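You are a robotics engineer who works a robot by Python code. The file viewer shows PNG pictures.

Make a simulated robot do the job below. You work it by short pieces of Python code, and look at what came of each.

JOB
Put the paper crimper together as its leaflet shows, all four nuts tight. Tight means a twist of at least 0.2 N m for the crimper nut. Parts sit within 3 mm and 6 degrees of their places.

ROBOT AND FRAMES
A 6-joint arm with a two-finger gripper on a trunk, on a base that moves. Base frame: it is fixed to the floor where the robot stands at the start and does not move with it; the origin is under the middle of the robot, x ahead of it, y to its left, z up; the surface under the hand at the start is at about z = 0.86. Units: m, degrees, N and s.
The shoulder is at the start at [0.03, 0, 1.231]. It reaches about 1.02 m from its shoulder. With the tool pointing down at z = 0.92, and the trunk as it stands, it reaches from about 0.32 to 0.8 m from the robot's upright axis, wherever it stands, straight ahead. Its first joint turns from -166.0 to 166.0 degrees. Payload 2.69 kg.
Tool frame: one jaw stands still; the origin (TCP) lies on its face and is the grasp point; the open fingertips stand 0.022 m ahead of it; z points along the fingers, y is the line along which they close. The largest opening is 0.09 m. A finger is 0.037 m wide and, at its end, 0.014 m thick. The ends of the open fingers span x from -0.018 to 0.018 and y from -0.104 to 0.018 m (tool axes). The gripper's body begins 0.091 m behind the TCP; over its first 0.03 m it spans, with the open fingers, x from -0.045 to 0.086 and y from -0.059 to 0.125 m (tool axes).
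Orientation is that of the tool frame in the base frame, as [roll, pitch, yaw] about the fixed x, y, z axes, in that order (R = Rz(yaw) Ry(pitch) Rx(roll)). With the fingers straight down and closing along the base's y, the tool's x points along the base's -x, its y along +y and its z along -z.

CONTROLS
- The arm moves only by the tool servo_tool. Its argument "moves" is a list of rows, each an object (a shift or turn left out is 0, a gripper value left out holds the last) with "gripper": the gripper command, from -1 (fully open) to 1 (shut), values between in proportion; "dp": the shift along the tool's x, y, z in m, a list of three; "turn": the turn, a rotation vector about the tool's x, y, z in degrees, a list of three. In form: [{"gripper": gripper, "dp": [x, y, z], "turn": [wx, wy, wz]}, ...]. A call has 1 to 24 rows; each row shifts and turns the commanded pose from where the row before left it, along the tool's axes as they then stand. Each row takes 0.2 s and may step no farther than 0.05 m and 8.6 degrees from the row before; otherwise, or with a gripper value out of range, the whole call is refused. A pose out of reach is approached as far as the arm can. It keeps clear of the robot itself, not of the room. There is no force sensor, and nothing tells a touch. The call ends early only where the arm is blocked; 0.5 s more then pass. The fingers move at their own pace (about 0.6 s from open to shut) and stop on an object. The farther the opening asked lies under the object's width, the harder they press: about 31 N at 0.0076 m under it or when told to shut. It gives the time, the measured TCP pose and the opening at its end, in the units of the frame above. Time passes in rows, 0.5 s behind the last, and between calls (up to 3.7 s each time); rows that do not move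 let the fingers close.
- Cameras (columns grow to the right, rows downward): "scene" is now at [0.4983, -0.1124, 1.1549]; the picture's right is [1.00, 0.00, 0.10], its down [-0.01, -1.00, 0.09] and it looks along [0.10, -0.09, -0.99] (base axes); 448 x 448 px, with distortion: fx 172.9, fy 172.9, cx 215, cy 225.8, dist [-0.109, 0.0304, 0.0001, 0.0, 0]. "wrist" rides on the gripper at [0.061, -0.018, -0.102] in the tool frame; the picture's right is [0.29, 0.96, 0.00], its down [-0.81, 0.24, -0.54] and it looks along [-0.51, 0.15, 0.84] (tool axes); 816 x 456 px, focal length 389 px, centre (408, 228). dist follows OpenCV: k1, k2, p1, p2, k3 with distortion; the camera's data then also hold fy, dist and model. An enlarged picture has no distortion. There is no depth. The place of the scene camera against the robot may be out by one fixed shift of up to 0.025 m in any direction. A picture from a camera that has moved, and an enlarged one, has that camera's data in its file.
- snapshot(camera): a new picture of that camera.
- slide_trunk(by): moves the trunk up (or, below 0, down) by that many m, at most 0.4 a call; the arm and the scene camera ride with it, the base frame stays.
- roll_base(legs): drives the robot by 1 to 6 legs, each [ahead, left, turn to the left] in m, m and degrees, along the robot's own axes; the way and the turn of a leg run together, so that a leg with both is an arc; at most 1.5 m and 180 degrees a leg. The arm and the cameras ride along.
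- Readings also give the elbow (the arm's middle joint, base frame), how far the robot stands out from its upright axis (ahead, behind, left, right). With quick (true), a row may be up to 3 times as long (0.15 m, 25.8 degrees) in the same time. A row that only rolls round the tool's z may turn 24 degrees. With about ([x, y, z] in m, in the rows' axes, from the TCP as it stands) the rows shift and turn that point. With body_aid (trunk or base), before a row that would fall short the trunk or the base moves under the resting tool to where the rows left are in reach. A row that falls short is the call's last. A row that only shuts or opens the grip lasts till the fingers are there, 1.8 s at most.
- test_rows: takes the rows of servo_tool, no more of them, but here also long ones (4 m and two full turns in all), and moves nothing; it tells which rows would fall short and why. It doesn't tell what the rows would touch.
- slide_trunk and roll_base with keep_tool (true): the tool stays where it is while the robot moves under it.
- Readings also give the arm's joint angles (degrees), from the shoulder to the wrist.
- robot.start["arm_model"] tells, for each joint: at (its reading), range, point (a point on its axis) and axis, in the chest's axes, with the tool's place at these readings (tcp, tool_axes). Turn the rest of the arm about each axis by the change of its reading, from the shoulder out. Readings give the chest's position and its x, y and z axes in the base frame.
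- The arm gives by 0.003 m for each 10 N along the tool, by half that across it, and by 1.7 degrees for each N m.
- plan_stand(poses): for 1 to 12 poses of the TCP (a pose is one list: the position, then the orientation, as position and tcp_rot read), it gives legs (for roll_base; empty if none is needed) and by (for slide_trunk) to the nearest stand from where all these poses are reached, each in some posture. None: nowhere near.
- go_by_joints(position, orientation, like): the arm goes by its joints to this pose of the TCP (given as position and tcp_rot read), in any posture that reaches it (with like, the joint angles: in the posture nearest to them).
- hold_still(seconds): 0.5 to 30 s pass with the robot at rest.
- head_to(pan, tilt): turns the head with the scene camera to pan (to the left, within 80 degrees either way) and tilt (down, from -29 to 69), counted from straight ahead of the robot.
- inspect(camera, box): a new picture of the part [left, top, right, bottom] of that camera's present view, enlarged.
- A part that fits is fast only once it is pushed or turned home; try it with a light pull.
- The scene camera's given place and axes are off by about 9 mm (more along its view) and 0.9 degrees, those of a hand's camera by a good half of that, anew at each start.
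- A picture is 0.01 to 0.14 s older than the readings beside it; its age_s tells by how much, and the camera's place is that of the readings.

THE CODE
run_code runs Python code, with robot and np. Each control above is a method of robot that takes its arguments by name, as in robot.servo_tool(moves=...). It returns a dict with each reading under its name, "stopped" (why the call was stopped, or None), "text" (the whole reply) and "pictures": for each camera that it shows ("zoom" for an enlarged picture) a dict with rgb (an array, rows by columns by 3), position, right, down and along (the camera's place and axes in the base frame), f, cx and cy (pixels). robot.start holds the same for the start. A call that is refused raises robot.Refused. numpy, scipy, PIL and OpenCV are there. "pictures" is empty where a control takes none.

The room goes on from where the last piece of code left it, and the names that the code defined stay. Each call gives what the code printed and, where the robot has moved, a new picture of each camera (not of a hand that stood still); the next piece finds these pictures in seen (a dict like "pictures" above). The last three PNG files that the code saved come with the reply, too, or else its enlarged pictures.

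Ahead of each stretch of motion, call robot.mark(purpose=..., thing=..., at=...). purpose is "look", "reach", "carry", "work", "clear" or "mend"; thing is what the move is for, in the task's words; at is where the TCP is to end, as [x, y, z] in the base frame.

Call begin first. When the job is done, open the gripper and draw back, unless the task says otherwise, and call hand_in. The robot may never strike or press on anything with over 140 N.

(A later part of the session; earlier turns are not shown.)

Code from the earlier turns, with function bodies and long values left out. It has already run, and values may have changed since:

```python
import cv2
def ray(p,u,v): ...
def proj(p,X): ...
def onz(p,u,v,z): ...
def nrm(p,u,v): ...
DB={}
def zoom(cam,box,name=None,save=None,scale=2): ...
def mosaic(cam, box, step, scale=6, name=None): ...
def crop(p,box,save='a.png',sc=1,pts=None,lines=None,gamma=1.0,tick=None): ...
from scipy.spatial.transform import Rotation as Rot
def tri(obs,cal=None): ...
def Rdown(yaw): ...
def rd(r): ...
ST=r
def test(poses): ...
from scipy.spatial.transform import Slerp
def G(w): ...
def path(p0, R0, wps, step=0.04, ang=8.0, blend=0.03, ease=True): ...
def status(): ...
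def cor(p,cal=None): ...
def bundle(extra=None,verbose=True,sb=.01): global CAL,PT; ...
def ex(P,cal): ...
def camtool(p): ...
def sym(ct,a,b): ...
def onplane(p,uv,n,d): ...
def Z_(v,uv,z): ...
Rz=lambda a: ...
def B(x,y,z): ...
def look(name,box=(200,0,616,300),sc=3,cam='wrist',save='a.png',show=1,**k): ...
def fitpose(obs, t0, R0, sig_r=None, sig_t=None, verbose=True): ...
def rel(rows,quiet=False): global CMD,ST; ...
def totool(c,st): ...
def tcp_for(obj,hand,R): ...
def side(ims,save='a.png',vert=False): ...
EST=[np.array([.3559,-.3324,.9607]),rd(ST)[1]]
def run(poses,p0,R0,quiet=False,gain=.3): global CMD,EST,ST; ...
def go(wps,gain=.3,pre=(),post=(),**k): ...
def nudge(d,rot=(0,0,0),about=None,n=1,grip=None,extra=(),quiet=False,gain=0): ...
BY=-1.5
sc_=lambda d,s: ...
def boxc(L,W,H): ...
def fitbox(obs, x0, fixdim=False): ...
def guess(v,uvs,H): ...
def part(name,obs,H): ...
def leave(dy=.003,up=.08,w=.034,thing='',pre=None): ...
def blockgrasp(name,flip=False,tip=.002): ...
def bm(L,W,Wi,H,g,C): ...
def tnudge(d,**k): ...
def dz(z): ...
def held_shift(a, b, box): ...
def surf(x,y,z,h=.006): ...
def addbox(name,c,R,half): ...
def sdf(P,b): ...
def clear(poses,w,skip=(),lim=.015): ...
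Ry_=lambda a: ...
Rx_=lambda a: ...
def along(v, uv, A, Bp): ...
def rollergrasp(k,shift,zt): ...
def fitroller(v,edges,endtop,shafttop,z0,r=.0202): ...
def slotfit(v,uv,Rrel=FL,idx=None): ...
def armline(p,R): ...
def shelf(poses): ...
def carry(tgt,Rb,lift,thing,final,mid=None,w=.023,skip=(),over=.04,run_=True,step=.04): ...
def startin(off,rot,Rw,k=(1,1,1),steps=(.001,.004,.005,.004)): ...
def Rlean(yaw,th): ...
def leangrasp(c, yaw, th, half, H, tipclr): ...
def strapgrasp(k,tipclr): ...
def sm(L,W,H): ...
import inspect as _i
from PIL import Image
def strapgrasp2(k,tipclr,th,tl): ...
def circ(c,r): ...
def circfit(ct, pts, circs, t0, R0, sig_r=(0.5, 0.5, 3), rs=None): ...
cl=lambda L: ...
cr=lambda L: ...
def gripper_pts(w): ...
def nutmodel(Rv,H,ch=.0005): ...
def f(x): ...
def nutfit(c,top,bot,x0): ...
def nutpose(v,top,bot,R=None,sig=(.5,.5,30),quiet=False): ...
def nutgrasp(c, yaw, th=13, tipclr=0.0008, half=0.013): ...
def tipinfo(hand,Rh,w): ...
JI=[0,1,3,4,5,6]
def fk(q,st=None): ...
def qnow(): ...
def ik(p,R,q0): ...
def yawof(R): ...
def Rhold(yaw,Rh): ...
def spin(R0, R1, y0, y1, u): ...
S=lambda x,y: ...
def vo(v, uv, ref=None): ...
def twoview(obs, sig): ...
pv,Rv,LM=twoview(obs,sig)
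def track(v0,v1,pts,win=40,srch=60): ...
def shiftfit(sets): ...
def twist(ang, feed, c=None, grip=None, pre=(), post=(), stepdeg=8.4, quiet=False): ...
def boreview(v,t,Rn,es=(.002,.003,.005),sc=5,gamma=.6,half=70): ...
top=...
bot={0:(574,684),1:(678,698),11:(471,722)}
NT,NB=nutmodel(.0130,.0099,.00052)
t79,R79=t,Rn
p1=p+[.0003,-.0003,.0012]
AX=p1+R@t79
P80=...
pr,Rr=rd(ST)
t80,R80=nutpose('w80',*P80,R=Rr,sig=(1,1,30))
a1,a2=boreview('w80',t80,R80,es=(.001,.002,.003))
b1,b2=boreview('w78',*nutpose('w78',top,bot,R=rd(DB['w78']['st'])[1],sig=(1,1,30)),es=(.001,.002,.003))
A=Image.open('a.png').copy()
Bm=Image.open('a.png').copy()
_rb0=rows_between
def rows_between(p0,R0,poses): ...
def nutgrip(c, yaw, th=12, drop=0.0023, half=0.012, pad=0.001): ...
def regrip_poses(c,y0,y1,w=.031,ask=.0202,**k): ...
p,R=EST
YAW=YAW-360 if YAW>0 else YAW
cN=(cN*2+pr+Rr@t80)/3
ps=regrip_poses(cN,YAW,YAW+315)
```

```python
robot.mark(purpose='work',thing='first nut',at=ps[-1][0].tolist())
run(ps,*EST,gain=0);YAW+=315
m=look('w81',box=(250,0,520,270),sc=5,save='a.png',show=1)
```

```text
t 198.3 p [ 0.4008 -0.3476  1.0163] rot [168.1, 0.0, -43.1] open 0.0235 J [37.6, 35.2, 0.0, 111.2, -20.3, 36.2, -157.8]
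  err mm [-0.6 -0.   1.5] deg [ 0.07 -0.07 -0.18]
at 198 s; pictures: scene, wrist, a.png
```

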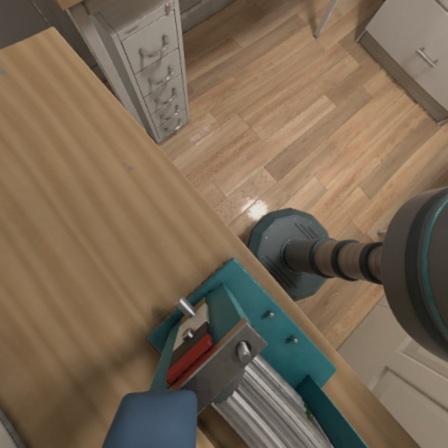

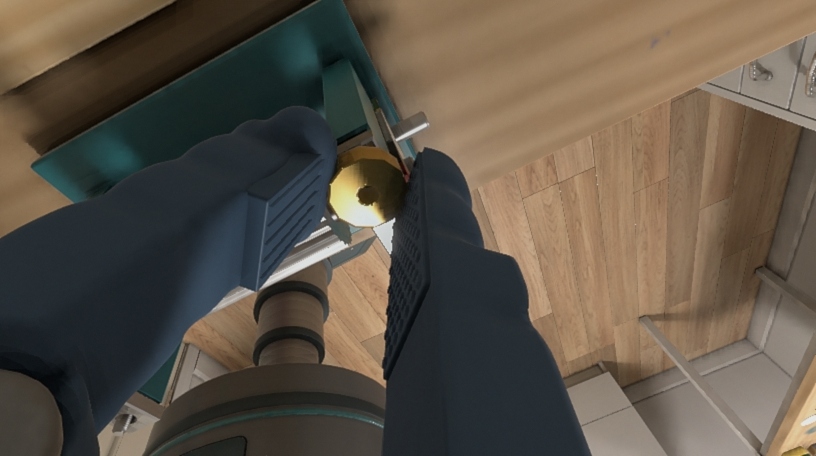

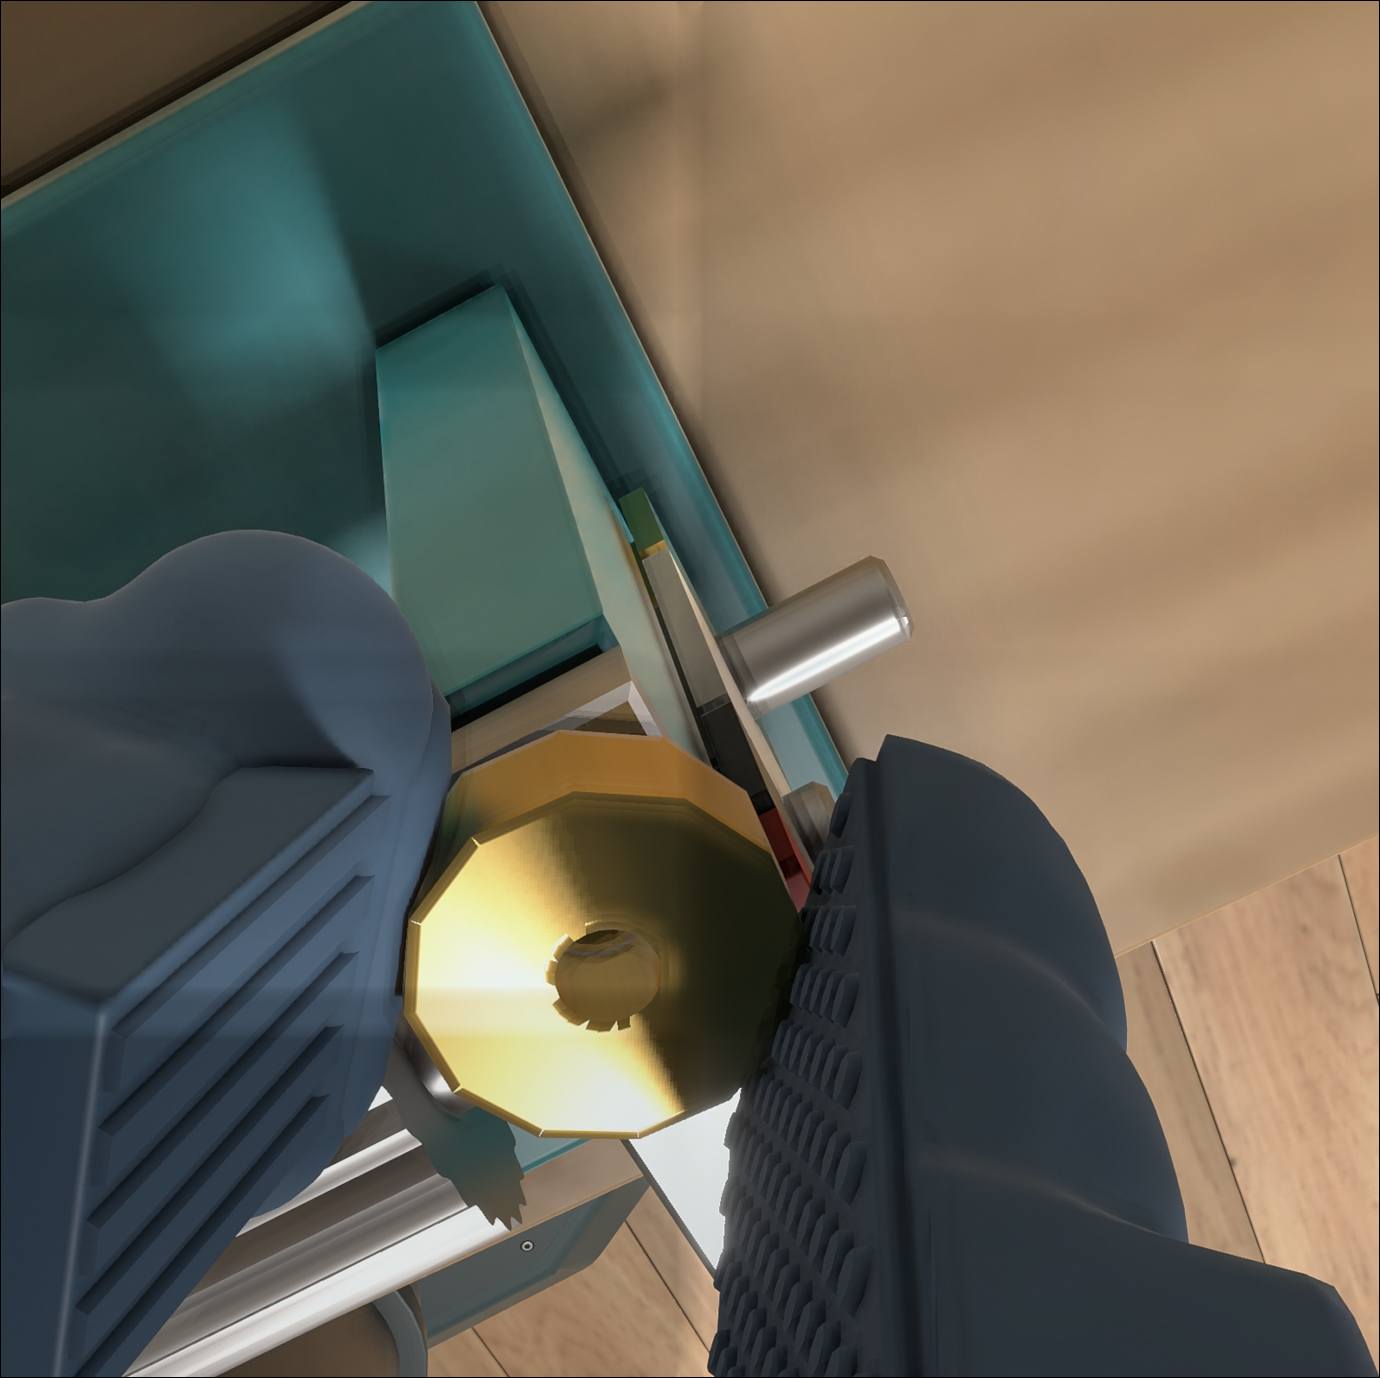

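```python
from scipy.ndimage import map_coordinates
from scipy.optimize import minimize
def autonut(v,t0=(0,-.0131,.017),R=None,rng=.003,quiet=False):
    d=DB[v];ct=camtool(d);R=rd(d['st'])[1] if R is None else R
    t0=np.array(t0,float);c=proj(ct,t0)[0];h=int(d['f']*.2)
    x0,y0=max(0,int(c[0])-h),max(0,int(c[1])-h)
    im=d['rgb'][y0:int(c[1])+h+40,x0:int(c[0])+h].astype(np.float32);im=np.sqrt(im)
    def grads(s):
        b=cv2.GaussianBlur(im,(0,0),s);return cv2.Sobel(b,-1,1,0),cv2.Sobel(b,-1,0,1)
    u=np.linspace(.12,.88,9)[None,:,None]
    def edges(x):
        Rn=R.T@Rz(x[3]);t=x[:3];T=NT@Rn.T+t;Bm=NB@Rn.T+t
        mid=(T+np.roll(T,-1,0))/2;n=mid-(t+Rn@[0,0,NT[0,2]]);n/=np.linalg.norm(n,axis=1)[:,None]
        far=n[:,0]<-.4;near=n[:,0]>.55
        A=np.r_[T[far],Bm[near]];Bq=np.r_[np.roll(T,-1,0)[far],np.roll(Bm,-1,0)[near]]
        return proj(ct,A),proj(ct,Bq)
    def score(x,g):
        a,b=edges(x);P=a[:,None]+(b-a)[:,None]*u-[x0,y0];e=b-a;n=np.c_[-e[:,1],e[:,0]]/np.linalg.norm(e,axis=1)[:,None]
        s=0
        for ch in range(3):
            gx=map_coordinates(g[0][...,ch],[P[...,1],P[...,0]],order=1);gy=map_coordinates(g[1][...,ch],[P[...,1],P[...,0]],order=1)
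            s=s+(gx*n[:,:1]+gy*n[:,1:])**2
        return -np.mean(s**.25)
    g=grads(4);cand=[]
    for a_ in np.arange(0,30,5):
        for dx in np.arange(-rng,rng+1e-6,.0005):
            for dy in np.arange(-rng,rng+1e-6,.001):
                x=np.r_[t0+[dx,dy,0],a_];cand.append((score(x,g),x))
    cand.sort(key=lambda q:q[0]);best=[];sc=np.array([.0005,.0005,.001,3]);g2=grads(1.2)
    for _,x in cand[:6]:
        for gg in(g,g2):
            r=minimize(lambda z:score(x+z*sc,gg),np.zeros(4),method='Nelder-Mead',options=dict(initial_simplex=np.r_[np.zeros((1,4)),np.eye(4)*(1 if gg is g else .3)],xatol=.02,fatol=1e-4));x=x+r.x*sc
        best.append((r.fun,x))
    x=min(best,key=lambda q:q[0])[1];a,b=edges(x);d['nut']=x
    d['nutim']=crop(d,[c[0]-h*.65,c[1]-h*.55,c[0]+h*.7,c[1]+h*.8],None,1.3*1945/d['f'],pts=np.r_[a,b],gamma=.8)
    if not quiet: print('nut in tool',np.round(x[:3]*1e3,2),'yaw mod 30: world %.1f, against hand %.1f'%(x[3]%30,(x[3]-yawof(R))%30),'by readings',rd(d['st'])[0]+R@x[:3])
    return x[:3],R.T@Rz(x[3])
for v in('w79','w80','w81'): t81,R81=autonut(v)
side([DB[v]['nutim'] for v in('w80','w81')])
print('by command',EST[0]+EST[1]@t81)
```

```text
nut in tool [ -0.3  -13.06  17.31] yaw mod 30: world 23.7, against hand 8.5 by readings [ 0.4087 -0.3419  0.9974]
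nut in tool [ -0.1  -13.12  17.37] yaw mod 30: world 10.2, against hand 8.6 by readings [ 0.4071 -0.3398  0.9958]
nut in tool [ -0.73 -12.73  18.91] yaw mod 30: world 9.9, against hand 23.0 by readings [ 0.4061 -0.3409  0.9952]
by command [ 0.4066 -0.3408  0.9936]
at 198 s; pictures: a.png
```

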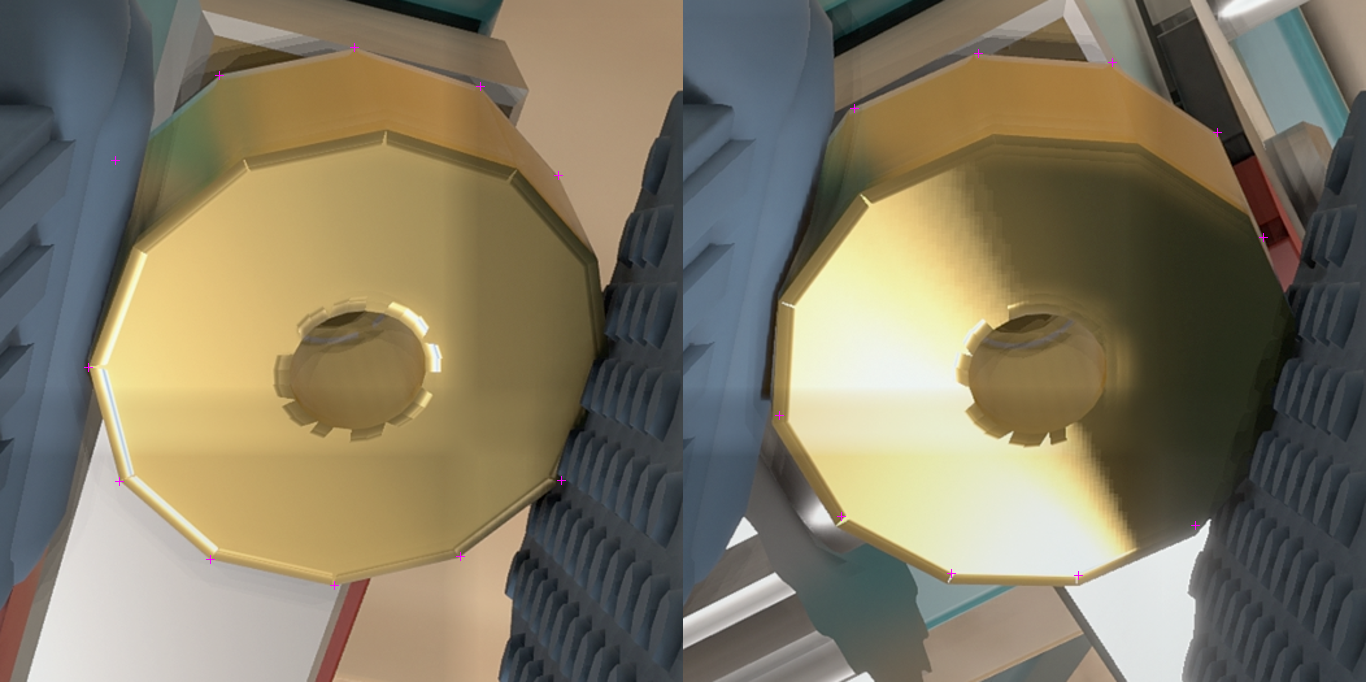

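```python
src=_i.getsource(autonut).replace("A=np.r_[T[far],Bm[near]];Bq=np.r_[np.roll(T,-1,0)[far],np.roll(Bm,-1,0)[near]]","Ti=(NT*[.955,.955,0]+[0,0,.0099])@Rn.T+t;ro=lambda Z:np.roll(Z,-1,0)\n        A=np.r_[T[far],Bm[near],Ti[far],T[near],Ti[near]];Bq=np.r_[ro(T)[far],ro(Bm)[near],ro(Ti)[far],ro(T)[near],ro(Ti)[near]]")
AUTOSRC=src;exec(src)
for v in('w79','w80','w81'): t81,R81=autonut(v)
side([DB[v]['nutim'] for v in('w80','w81')])
print('by command',EST[0]+EST[1]@t81)
```

```text
nut in tool [ -0.13 -13.11  17.01] yaw mod 30: world 23.0, against hand 7.8 by readings [ 0.4085 -0.3418  0.9977]
nut in tool [ -0.01 -13.12  17.1 ] yaw mod 30: world 10.2, against hand 8.6 by readings [ 0.4072 -0.3397  0.9961]
nut in tool [ -0.46 -12.79  18.08] yaw mod 30: world 9.7, against hand 22.8 by readings [ 0.4065 -0.3409  0.996 ]
by command [ 0.407  -0.3409  0.9944]
at 198 s; pictures: a.png
```

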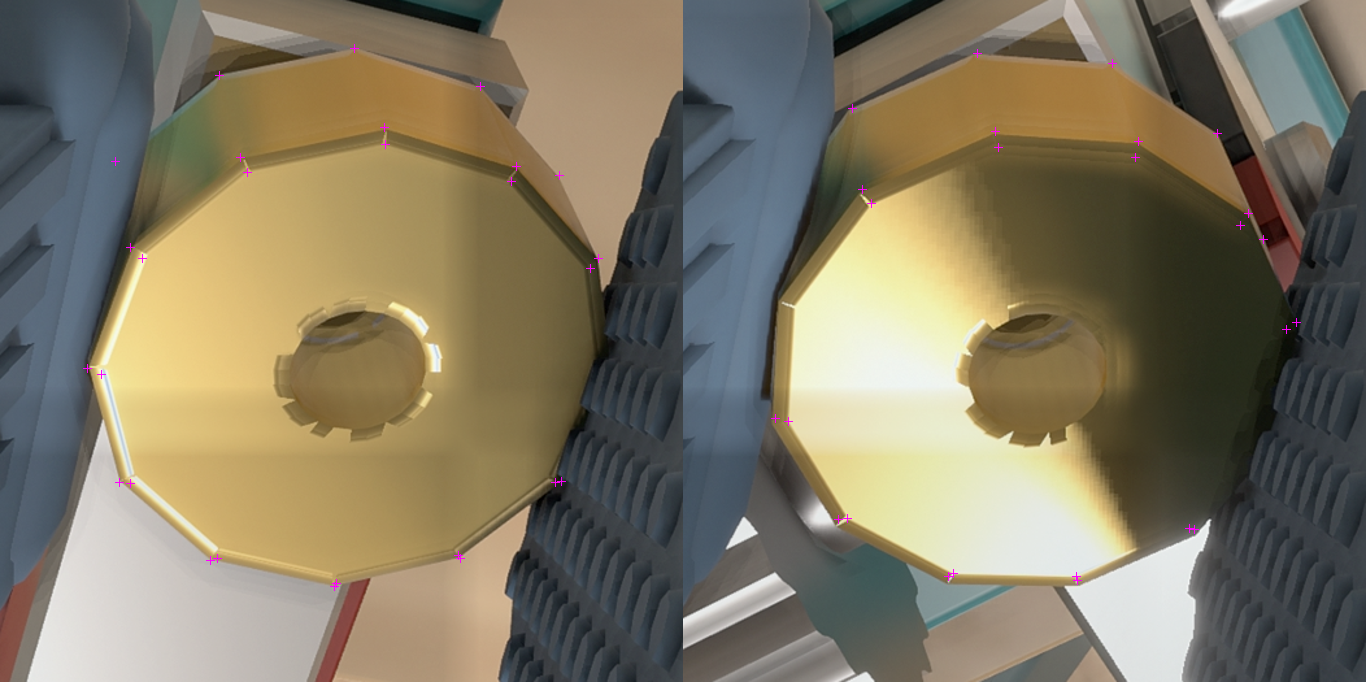

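```python
def stroke(ang,t,d0=(0,0,0),name=None,pitch=.001,grip=None):
    global YAW
    p,R=EST;d0=np.array(d0,float);c=p+R@t;n=int(np.ceil(abs(ang)/8.45));ps=[]
    for i in range(1,n+1):
        u=i/n;D=Rz(ang*u);ps.append((c+D@(p-c)+[0,0,pitch*ang*u/360]+d0*min(1,i/3),D@R,grip if i==1 else None))
    ok=run(ps,p,R,gain=0);YAW+=ang
    if name:
        look(name,box=(270,90,480,280),sc=5,save=None);t2,R2=autonut(name,t);print('by command',EST[0]+EST[1]@t2)
        a1,a2=boreview(name,t2,R2,es=(.002,.003,.004),sc=4);side([DB[name]['nutim'],a2]);return t2,R2
robot.mark(purpose='work',thing='first nut',at=(EST[0]+[.007,0,-.001]).tolist())
t82,R82=stroke(-315,t81,(.0005,0,.0005),'w82')
```

```text
t 206.5 p [ 0.4077 -0.3501  1.0144] rot [168.0, 0.1, 1.8] open 0.0233 J [38.5, 32.7, 0.0, 116.4, -22.6, 24.7, 159.7]
  err mm [-0.6 -0.5  0. ] deg [-0.    0.1  -0.28]
nut in tool [ -0.61 -12.81  17.52] yaw mod 30: world 24.9, against hand 23.1 by readings [ 0.4068 -0.3412  0.9946]
by command [ 0.4073 -0.3407  0.9946]
at 207 s; pictures: scene, wrist, a.png
```

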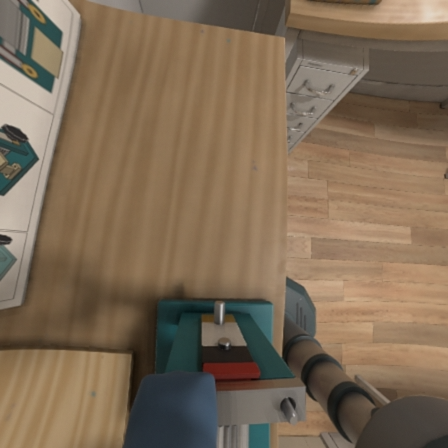

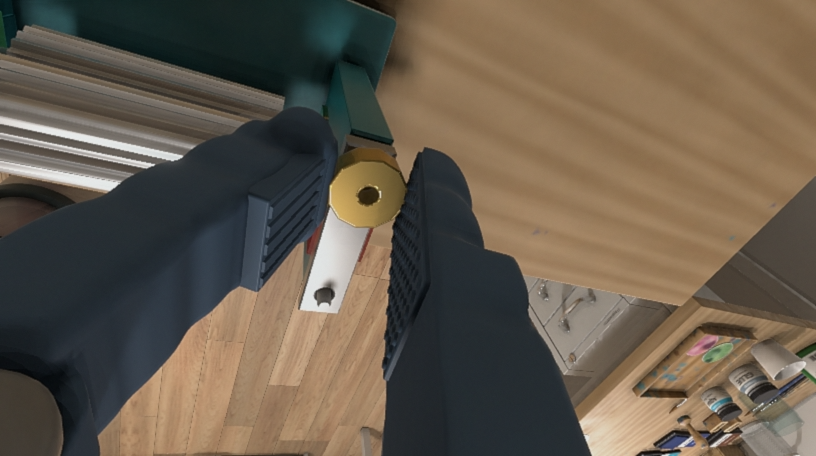

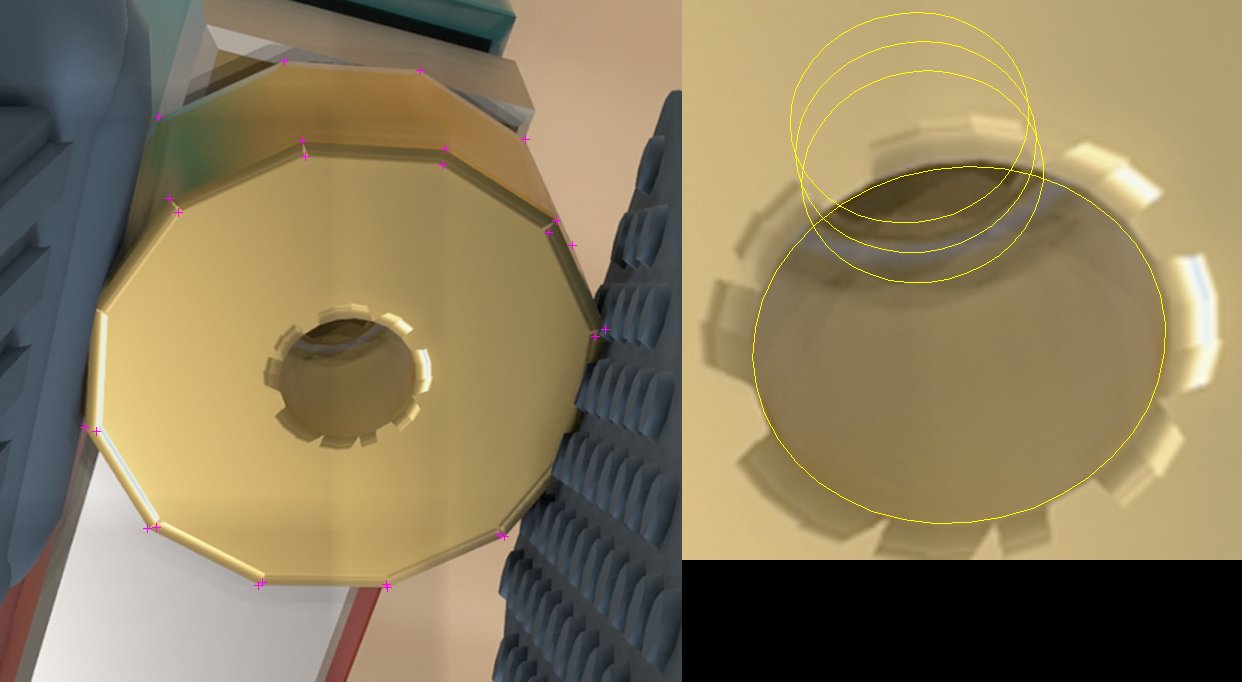

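```python
def regrip(c,name,turn=315,**k):
    global YAW
    ps=regrip_poses(c,YAW,YAW+turn,**k)
    ok=run(ps,*EST,gain=0);YAW+=turn
    look(name,box=(270,90,480,280),sc=5,save=None);t2,R2=autonut(name);print('by command',EST[0]+EST[1]@t2);return t2,R2
cN=np.array([.4074,-.3409,.9946])
robot.mark(purpose='work',thing='first nut',at=nutgrip(cN,YAW+315)[0].tolist())
t83,R83=regrip(cN,'w83')
c=EST[0]+EST[1]@t83
if np.abs(c-cN).max()<.0018 and ST['opening']<.0242:
    robot.mark(purpose='work',thing='first nut',at=nutgrip(cN,YAW-160)[0].tolist())
    t84,R84=stroke(-160,t83,(cN-c)*.6,'w84')
    side([DB['w83']['nutim'],DB['w84']['nutim']],'b.png')
```

```text
t 212.6 p [ 0.4023 -0.3469  1.0154] rot [168.1, -0.3, -43.3] open 0.0233 J [37.7, 35.1, 0.0, 111.2, -20.3, 36.2, -157.8]
  err mm [1.2 0.8 1.5] deg [-0.13 -0.29 -0.38]
nut in tool [ -0.55 -12.87  17.93] yaw mod 30: world 24.6, against hand 8.0 by readings [ 0.4081 -0.3401  0.9952]
by command [ 0.4067 -0.3408  0.9937]
t 217.3 p [ 0.412  -0.3332  1.015 ] rot [168.2, 0.4, 156.9] open 0.0233 J [46.3, 36.1, 0.0, 108.9, 17.1, 40.4, -37.0]
  err mm [ 1.9 -0.7  1. ] deg [-0.34 -0.29 -0.18]
nut in tool [ -0.42 -12.86  17.88] yaw mod 30: world 14.7, against hand 7.7 by readings [ 0.409  -0.3416  0.9949]
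by command [ 0.407  -0.3408  0.9938]
at 217 s; pictures: scene, wrist, a.png, b.png
```

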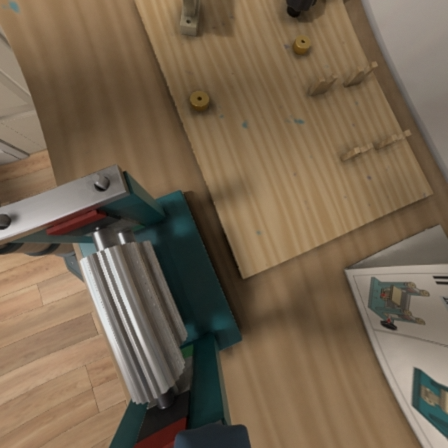

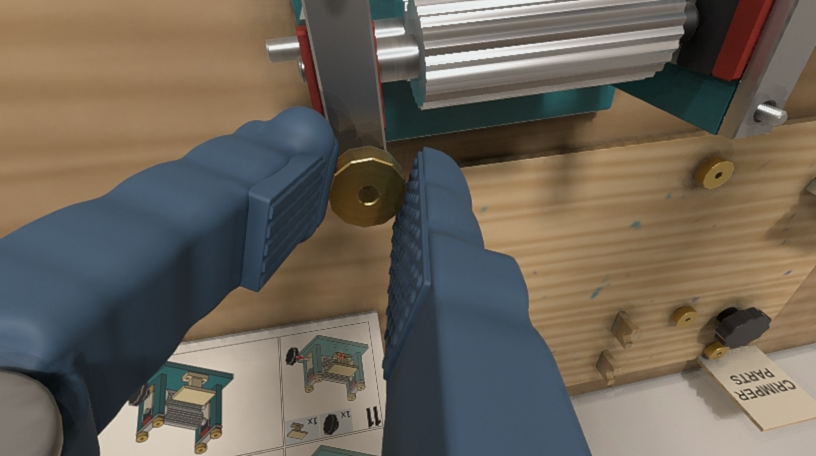

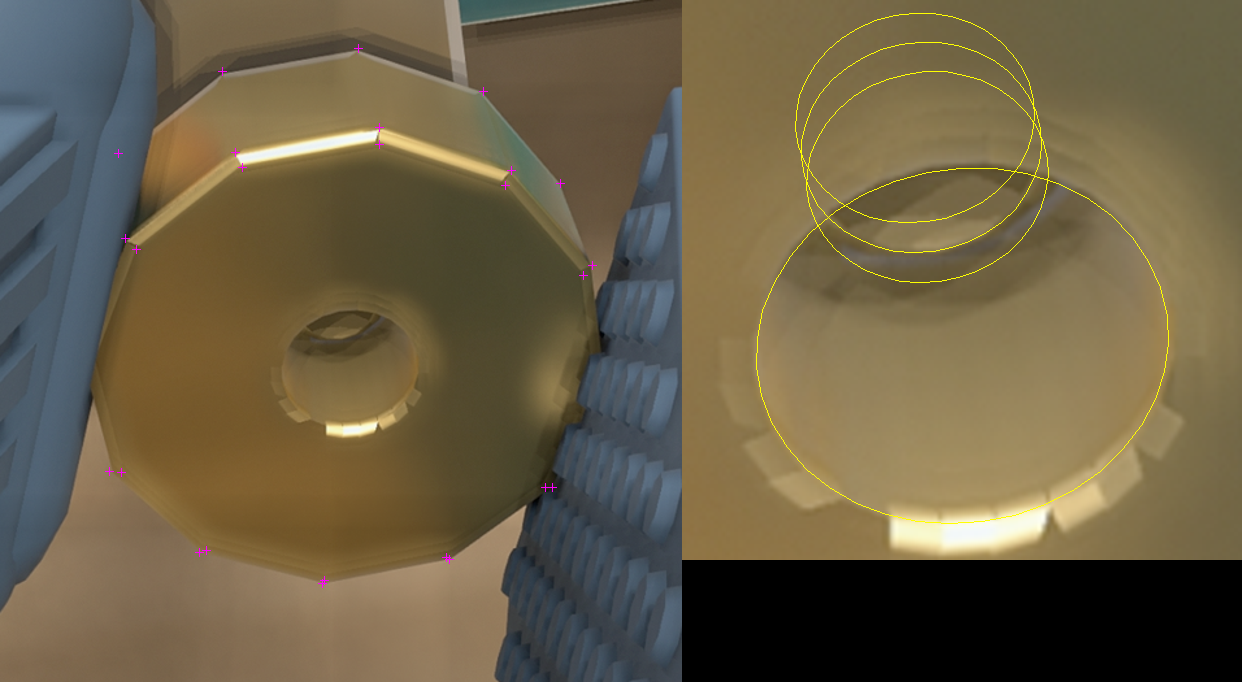

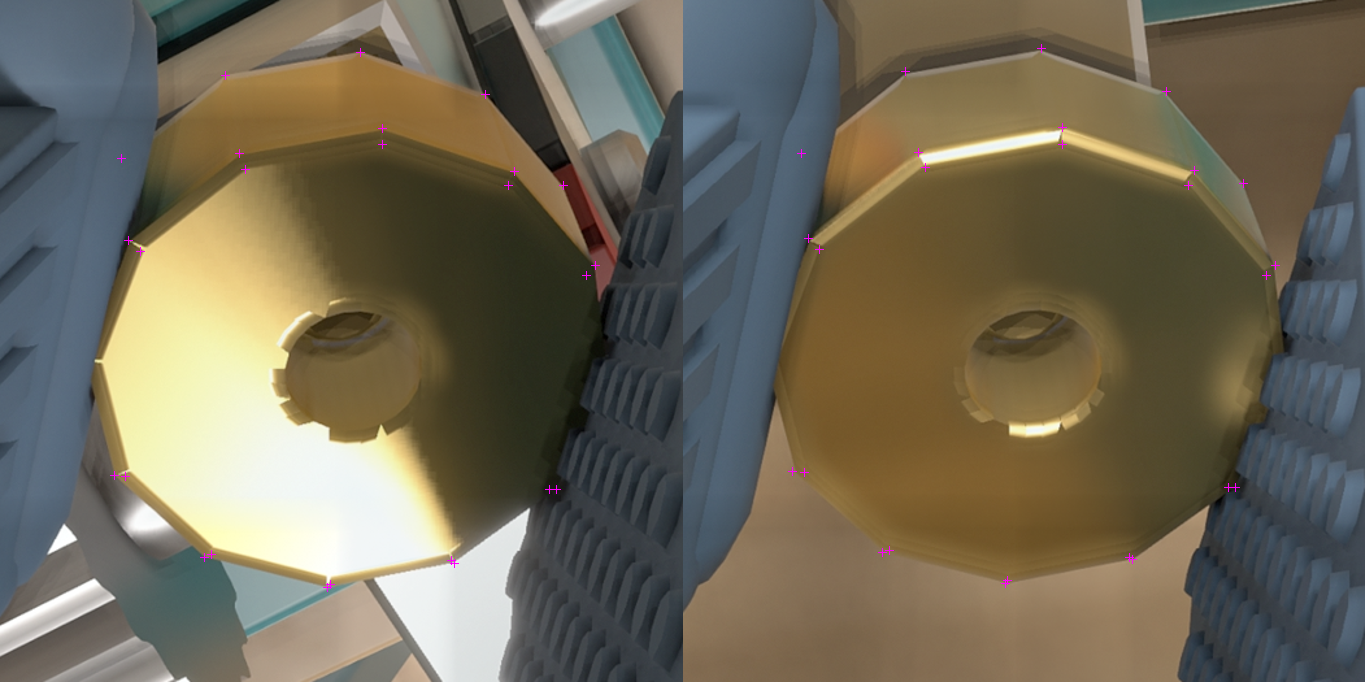

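```python
look('w84k',box=(660,280,816,440),sc=6,save='c.png',show=1.3)
look('s84',box=(150,0,400,130),sc=6,cam='scene',save=None)
robot.mark(purpose='work',thing='first nut',at=nutgrip(cN-[0,0,.0009],YAW-155)[0].tolist())
t85,R85=stroke(-155,t84,(.0003,0,0),'w85')
```

```text
t 221.5 p [ 0.4081 -0.35    1.0153] rot [168.0, 0.2, 2.0] open 0.0233 J [38.6, 32.6, 0.0, 116.5, -22.6, 24.6, 159.5]
  err mm [ 0.  -0.3  1.7] deg [-0.01  0.2  -0.08]
nut in tool [ -0.8  -12.88  18.79] yaw mod 30: world 10.6, against hand 8.5 by readings [ 0.4069 -0.3413  0.9942]
by command [ 0.4069 -0.341   0.9925]
at 222 s; pictures: scene, wrist, c.png, a.png
```

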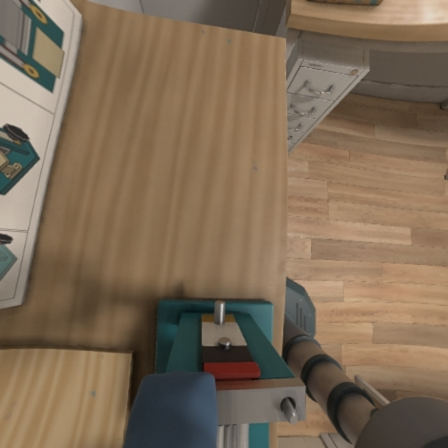

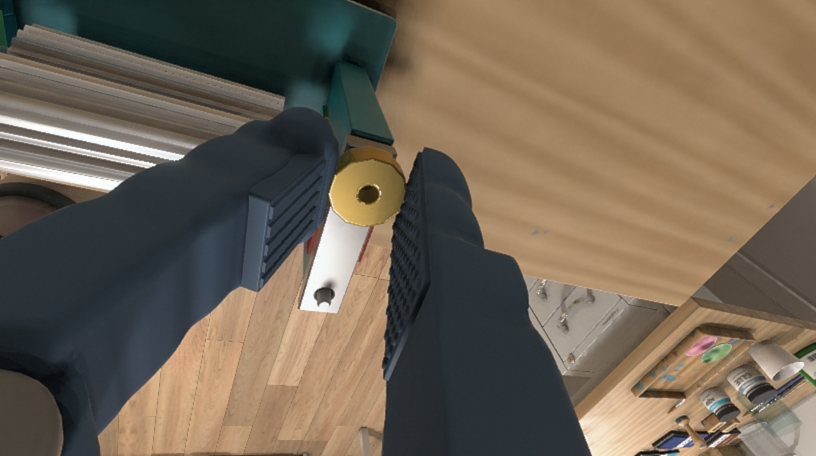

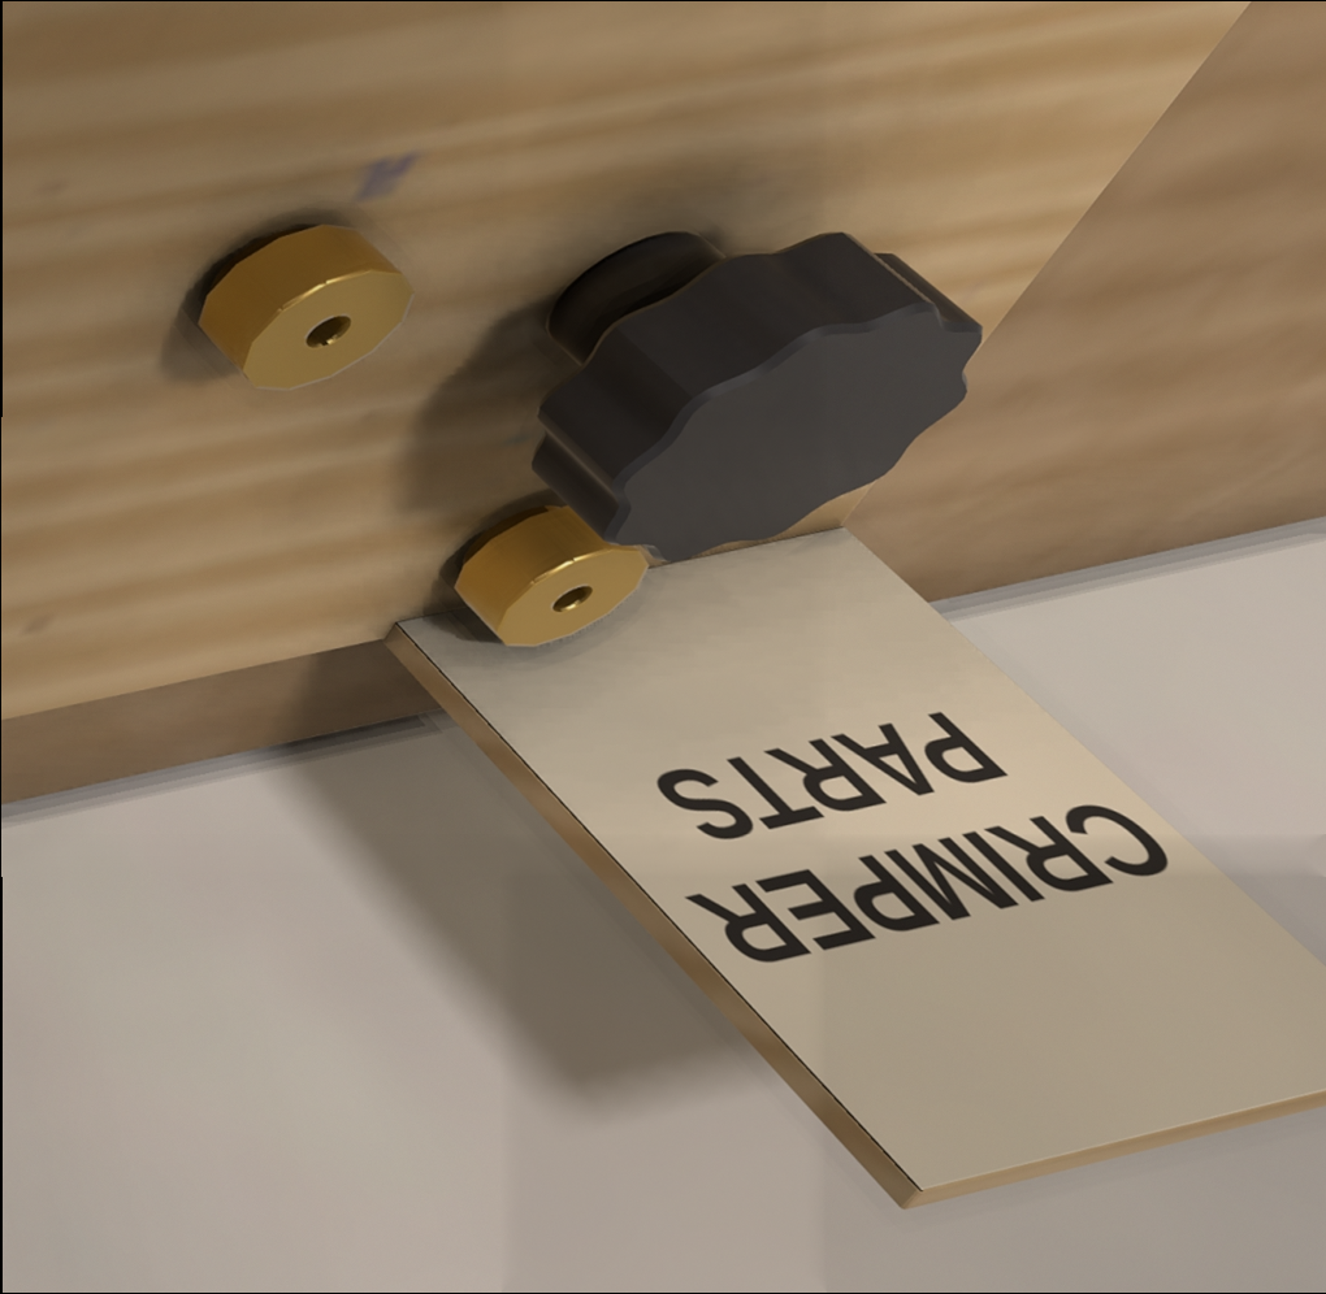

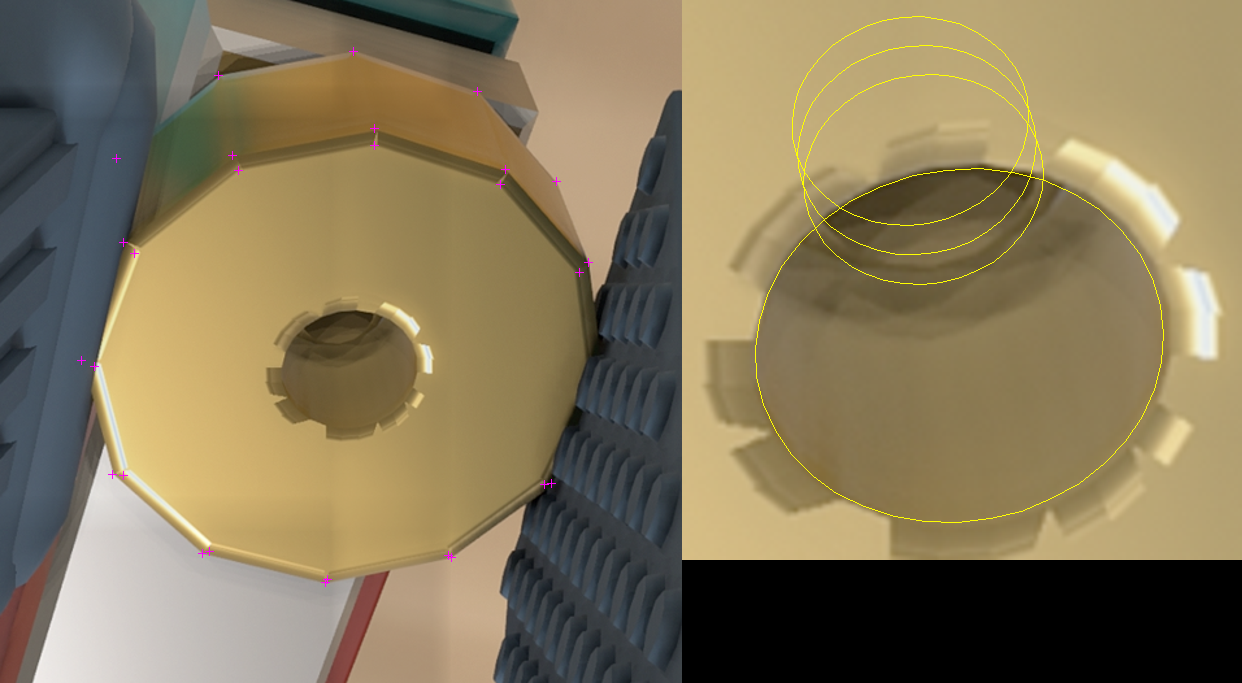

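```python
cN=np.array([.4075,-.3409,.9938])
robot.mark(purpose='work',thing='first nut',at=nutgrip(cN,YAW+315)[0].tolist())
t86,R86=regrip(cN,'w86')
look('s86',box=(130,280,290,448),sc=6,cam='scene',save='c.png',show=1)
c=EST[0]+EST[1]@t86
if np.abs(c-cN).max()<.002 and ST['opening']<.0242:
    robot.mark(purpose='work',thing='first nut',at=nutgrip(cN,YAW-110)[0].tolist())
    t87,R87=stroke(-110,t86,(cN-c)*.6,'w87')
    side([DB['w86']['nutim'],DB['w87']['nutim']],'b.png')
```

```text
t 227.2 p [ 0.4027 -0.3484  1.0154] rot [168.0, -0.1, -43.2] open 0.0233 J [37.6, 35.3, 0.0, 110.9, -20.3, 36.5, -157.9]
  err mm [ 1.5 -0.7  2.3] deg [-0.07 -0.07 -0.28]
nut in tool [ -1.28 -12.88  19.74] yaw mod 30: world 9.8, against hand 23.0 by readings [ 0.4076 -0.3414  0.9934]
by command [ 0.406  -0.3406  0.9911]
at 227 s; pictures: scene, wrist, c.png
```

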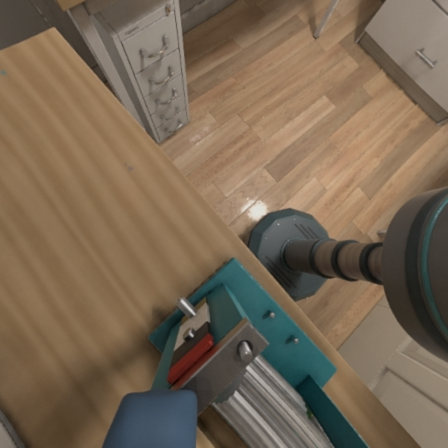

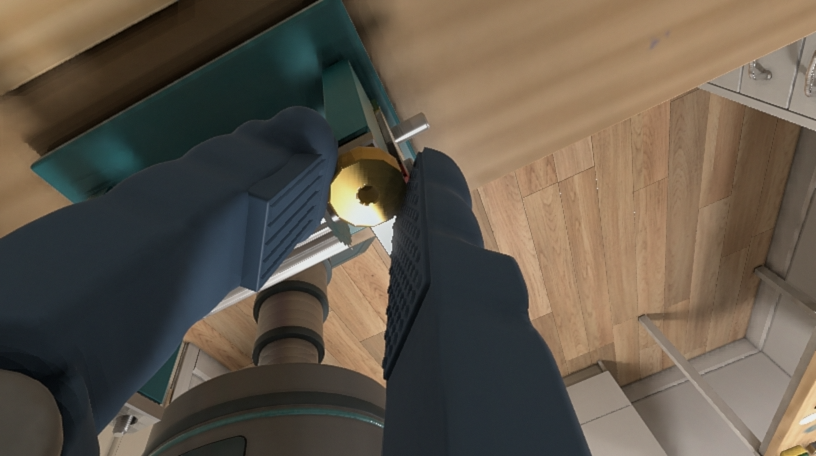

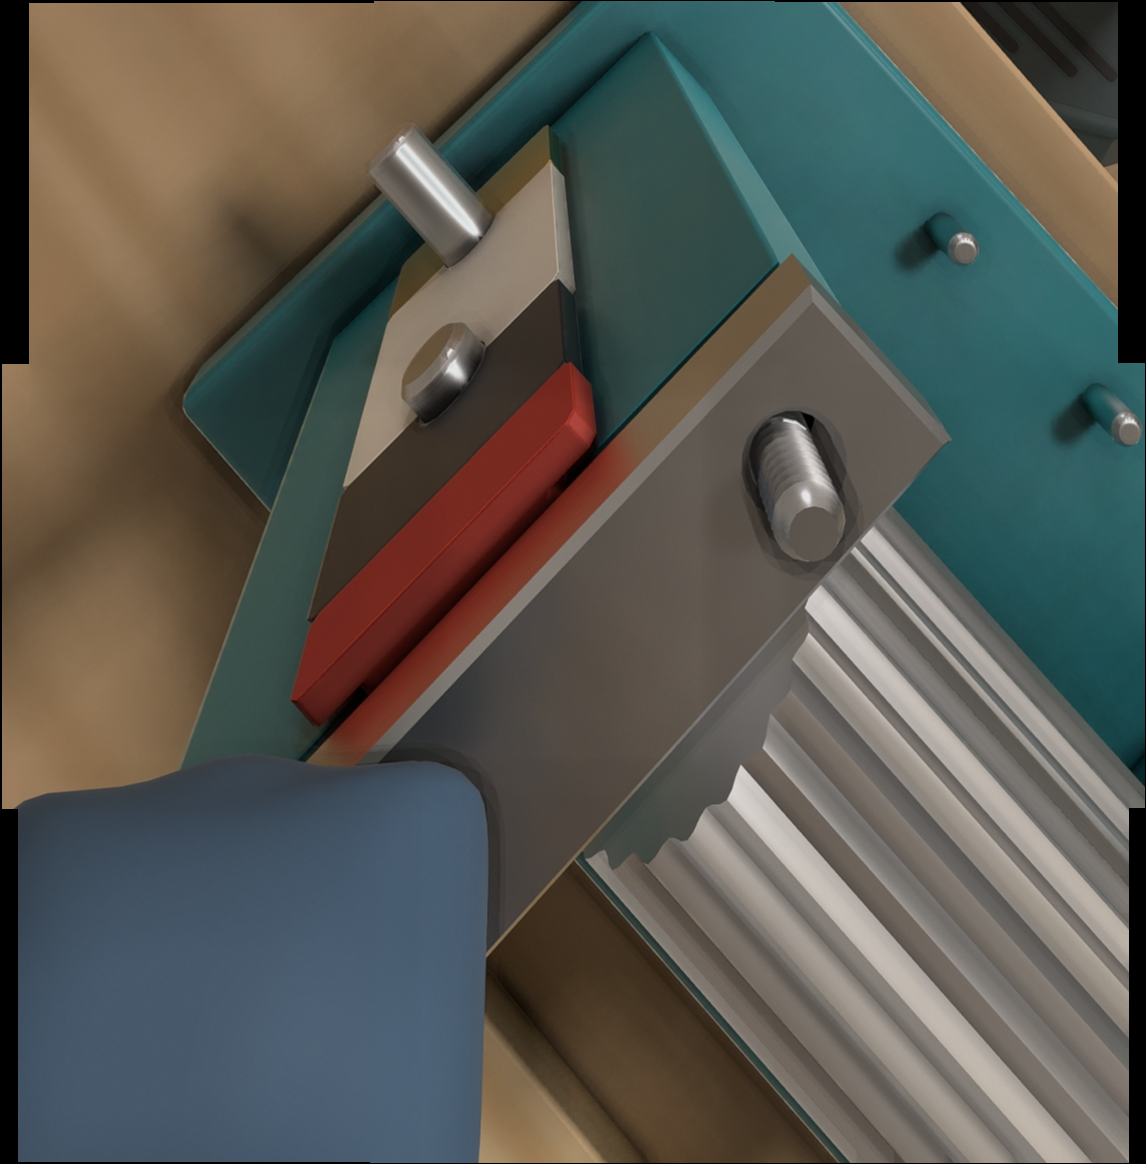

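```python
def topx(v,uv,v2):
    return (np.array(uv,float)-[DB[v]['cx'],DB[v]['cy']])/DB[v]['f']*DB[v2]['f']+[DB[v2]['cx'],DB[v2]['cy']]
ims=[]
for v in('w81','w83','w86'):
    a_=topx('w81',(380,560),v);ims.append(crop(v,[a_[0],a_[1],a_[0]+500,a_[1]+620],None,1.0))
side(ims,'a.png')
cs=cor('s86')
pts=[((-.04,-.009,-.0008),(813,286),2),((-.04,.009,-.0008),(951,438),1.5),((-.04,-.009,-.0073),(794,254),2),((-.029,0,0),(794,462),3)]
for n,uv_ in(('RN',(812,532)),('footF',(331,338)),('footN',(649,32)),('pegR',(963,247)),('pegL',(1127,430))):
    print(n,proj(cs,LM[n]),uv_)
print(proj(cs,B(-.029,-.08,.1215)))
for v in('w81','w83','w86'): print(v,DB[v]['st']['joint angles'],fk(np.array(DB[v]['st']['joint angles'])[JI],DB[v]['st'])[0],DB[v]['st']['position'])
```

```text
RN [[810.7064 521.7152]] (812, 532)
footF [[338.9589 335.6904]] (331, 338)
footN [[650.6692  32.5776]] (649, 32)
pegR [[961.8753 248.6852]] (963, 247)
pegL [[1125.7495  428.5139]] (1127, 430)
[[805.5135 548.5177]]
w81 [37.6, 35.2, 0.0, 111.2, -20.3, 36.2, -157.8] [ 0.398  -0.3451  1.0154] [0.4008, -0.3476, 1.0163]
w83 [37.7, 35.1, 0.0, 111.2, -20.3, 36.2, -157.8] [ 0.3987 -0.3472  1.0184] [0.4023, -0.3469, 1.0154]
w86 [37.6, 35.3, 0.0, 110.9, -20.3, 36.5, -157.9] [ 0.3997 -0.347   1.0177] [0.4027, -0.3484, 1.0154]
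at 227 s; pictures: a.png
```

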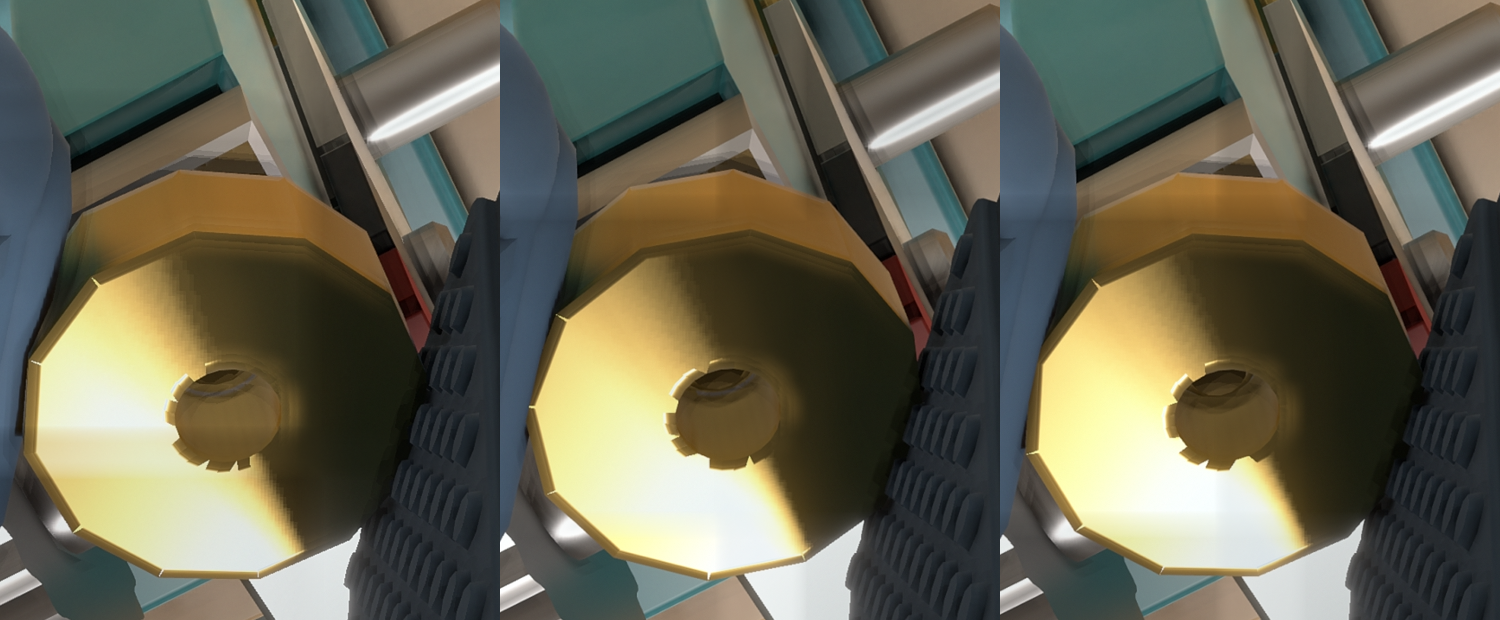

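```python
ct=camtool(DB['w80b']);pr,Rr=rd(DB['w80']['st'])
pts=[((.04,.009,-.0008),(619,133),2),((.04,-.009,-.0008),(921,206),2),((.04,.009,-.0073),(608,88),2),((.04,-.009,-.0073),(900,160),2),((-.04,.009,-.0008),(329,1147),3),((-.04,.009,-.0073),(328,1082),3),((-.04,-.009,-.0008),(573,1163),3),((-.029,0,0),(488,1052),3)]
ts,Rs=circfit(ct,pts,[],Rr.T@(B(0,-.08,.114)-pr),Rr.T@Rz(BY),sig_r=(.5,1.5,.5))
t80=DB['w80']['nut'][:3]
print('nut in strap axes',Rs.T@(t80-ts)*1e3,' fixed tip',Rs.T@(np.array([0,0,.0225])-ts)*1e3)
P=onplane(ct,(492,1123),Rs[:,1],Rs[:,1]@ts);print('RN',Rs.T@(P-ts)*1e3)
P=onplane(ct,(492,1123),Rs[:,0],Rs[:,0]@ts-.0285);print('RN',Rs.T@(P-ts)*1e3)
look('w86b',box=(320,130,450,290),sc=6,save='a.png',show=1.3,gamma=.7)
```

```text
t [-30.18 -15.89  23.04] rot [ 0.02  0.02 -0.02] dr [] res [ 0.4 -0.1  0.2  0.4 -0.2 -0.6 -0.6  0.3 -0.1 -0.4 -0.1 -0.4  0.2 -0.   0.5  1.   0.   0.  -0. ]
nut in strap axes [30.205   0.4263  6.3815]  fixed tip [ 30.9604 -13.605    4.4416]
RN [-29.8179  -0.       5.778 ]
RN [-28.5      0.3978   7.0788]
at 227 s; pictures: a.png
```

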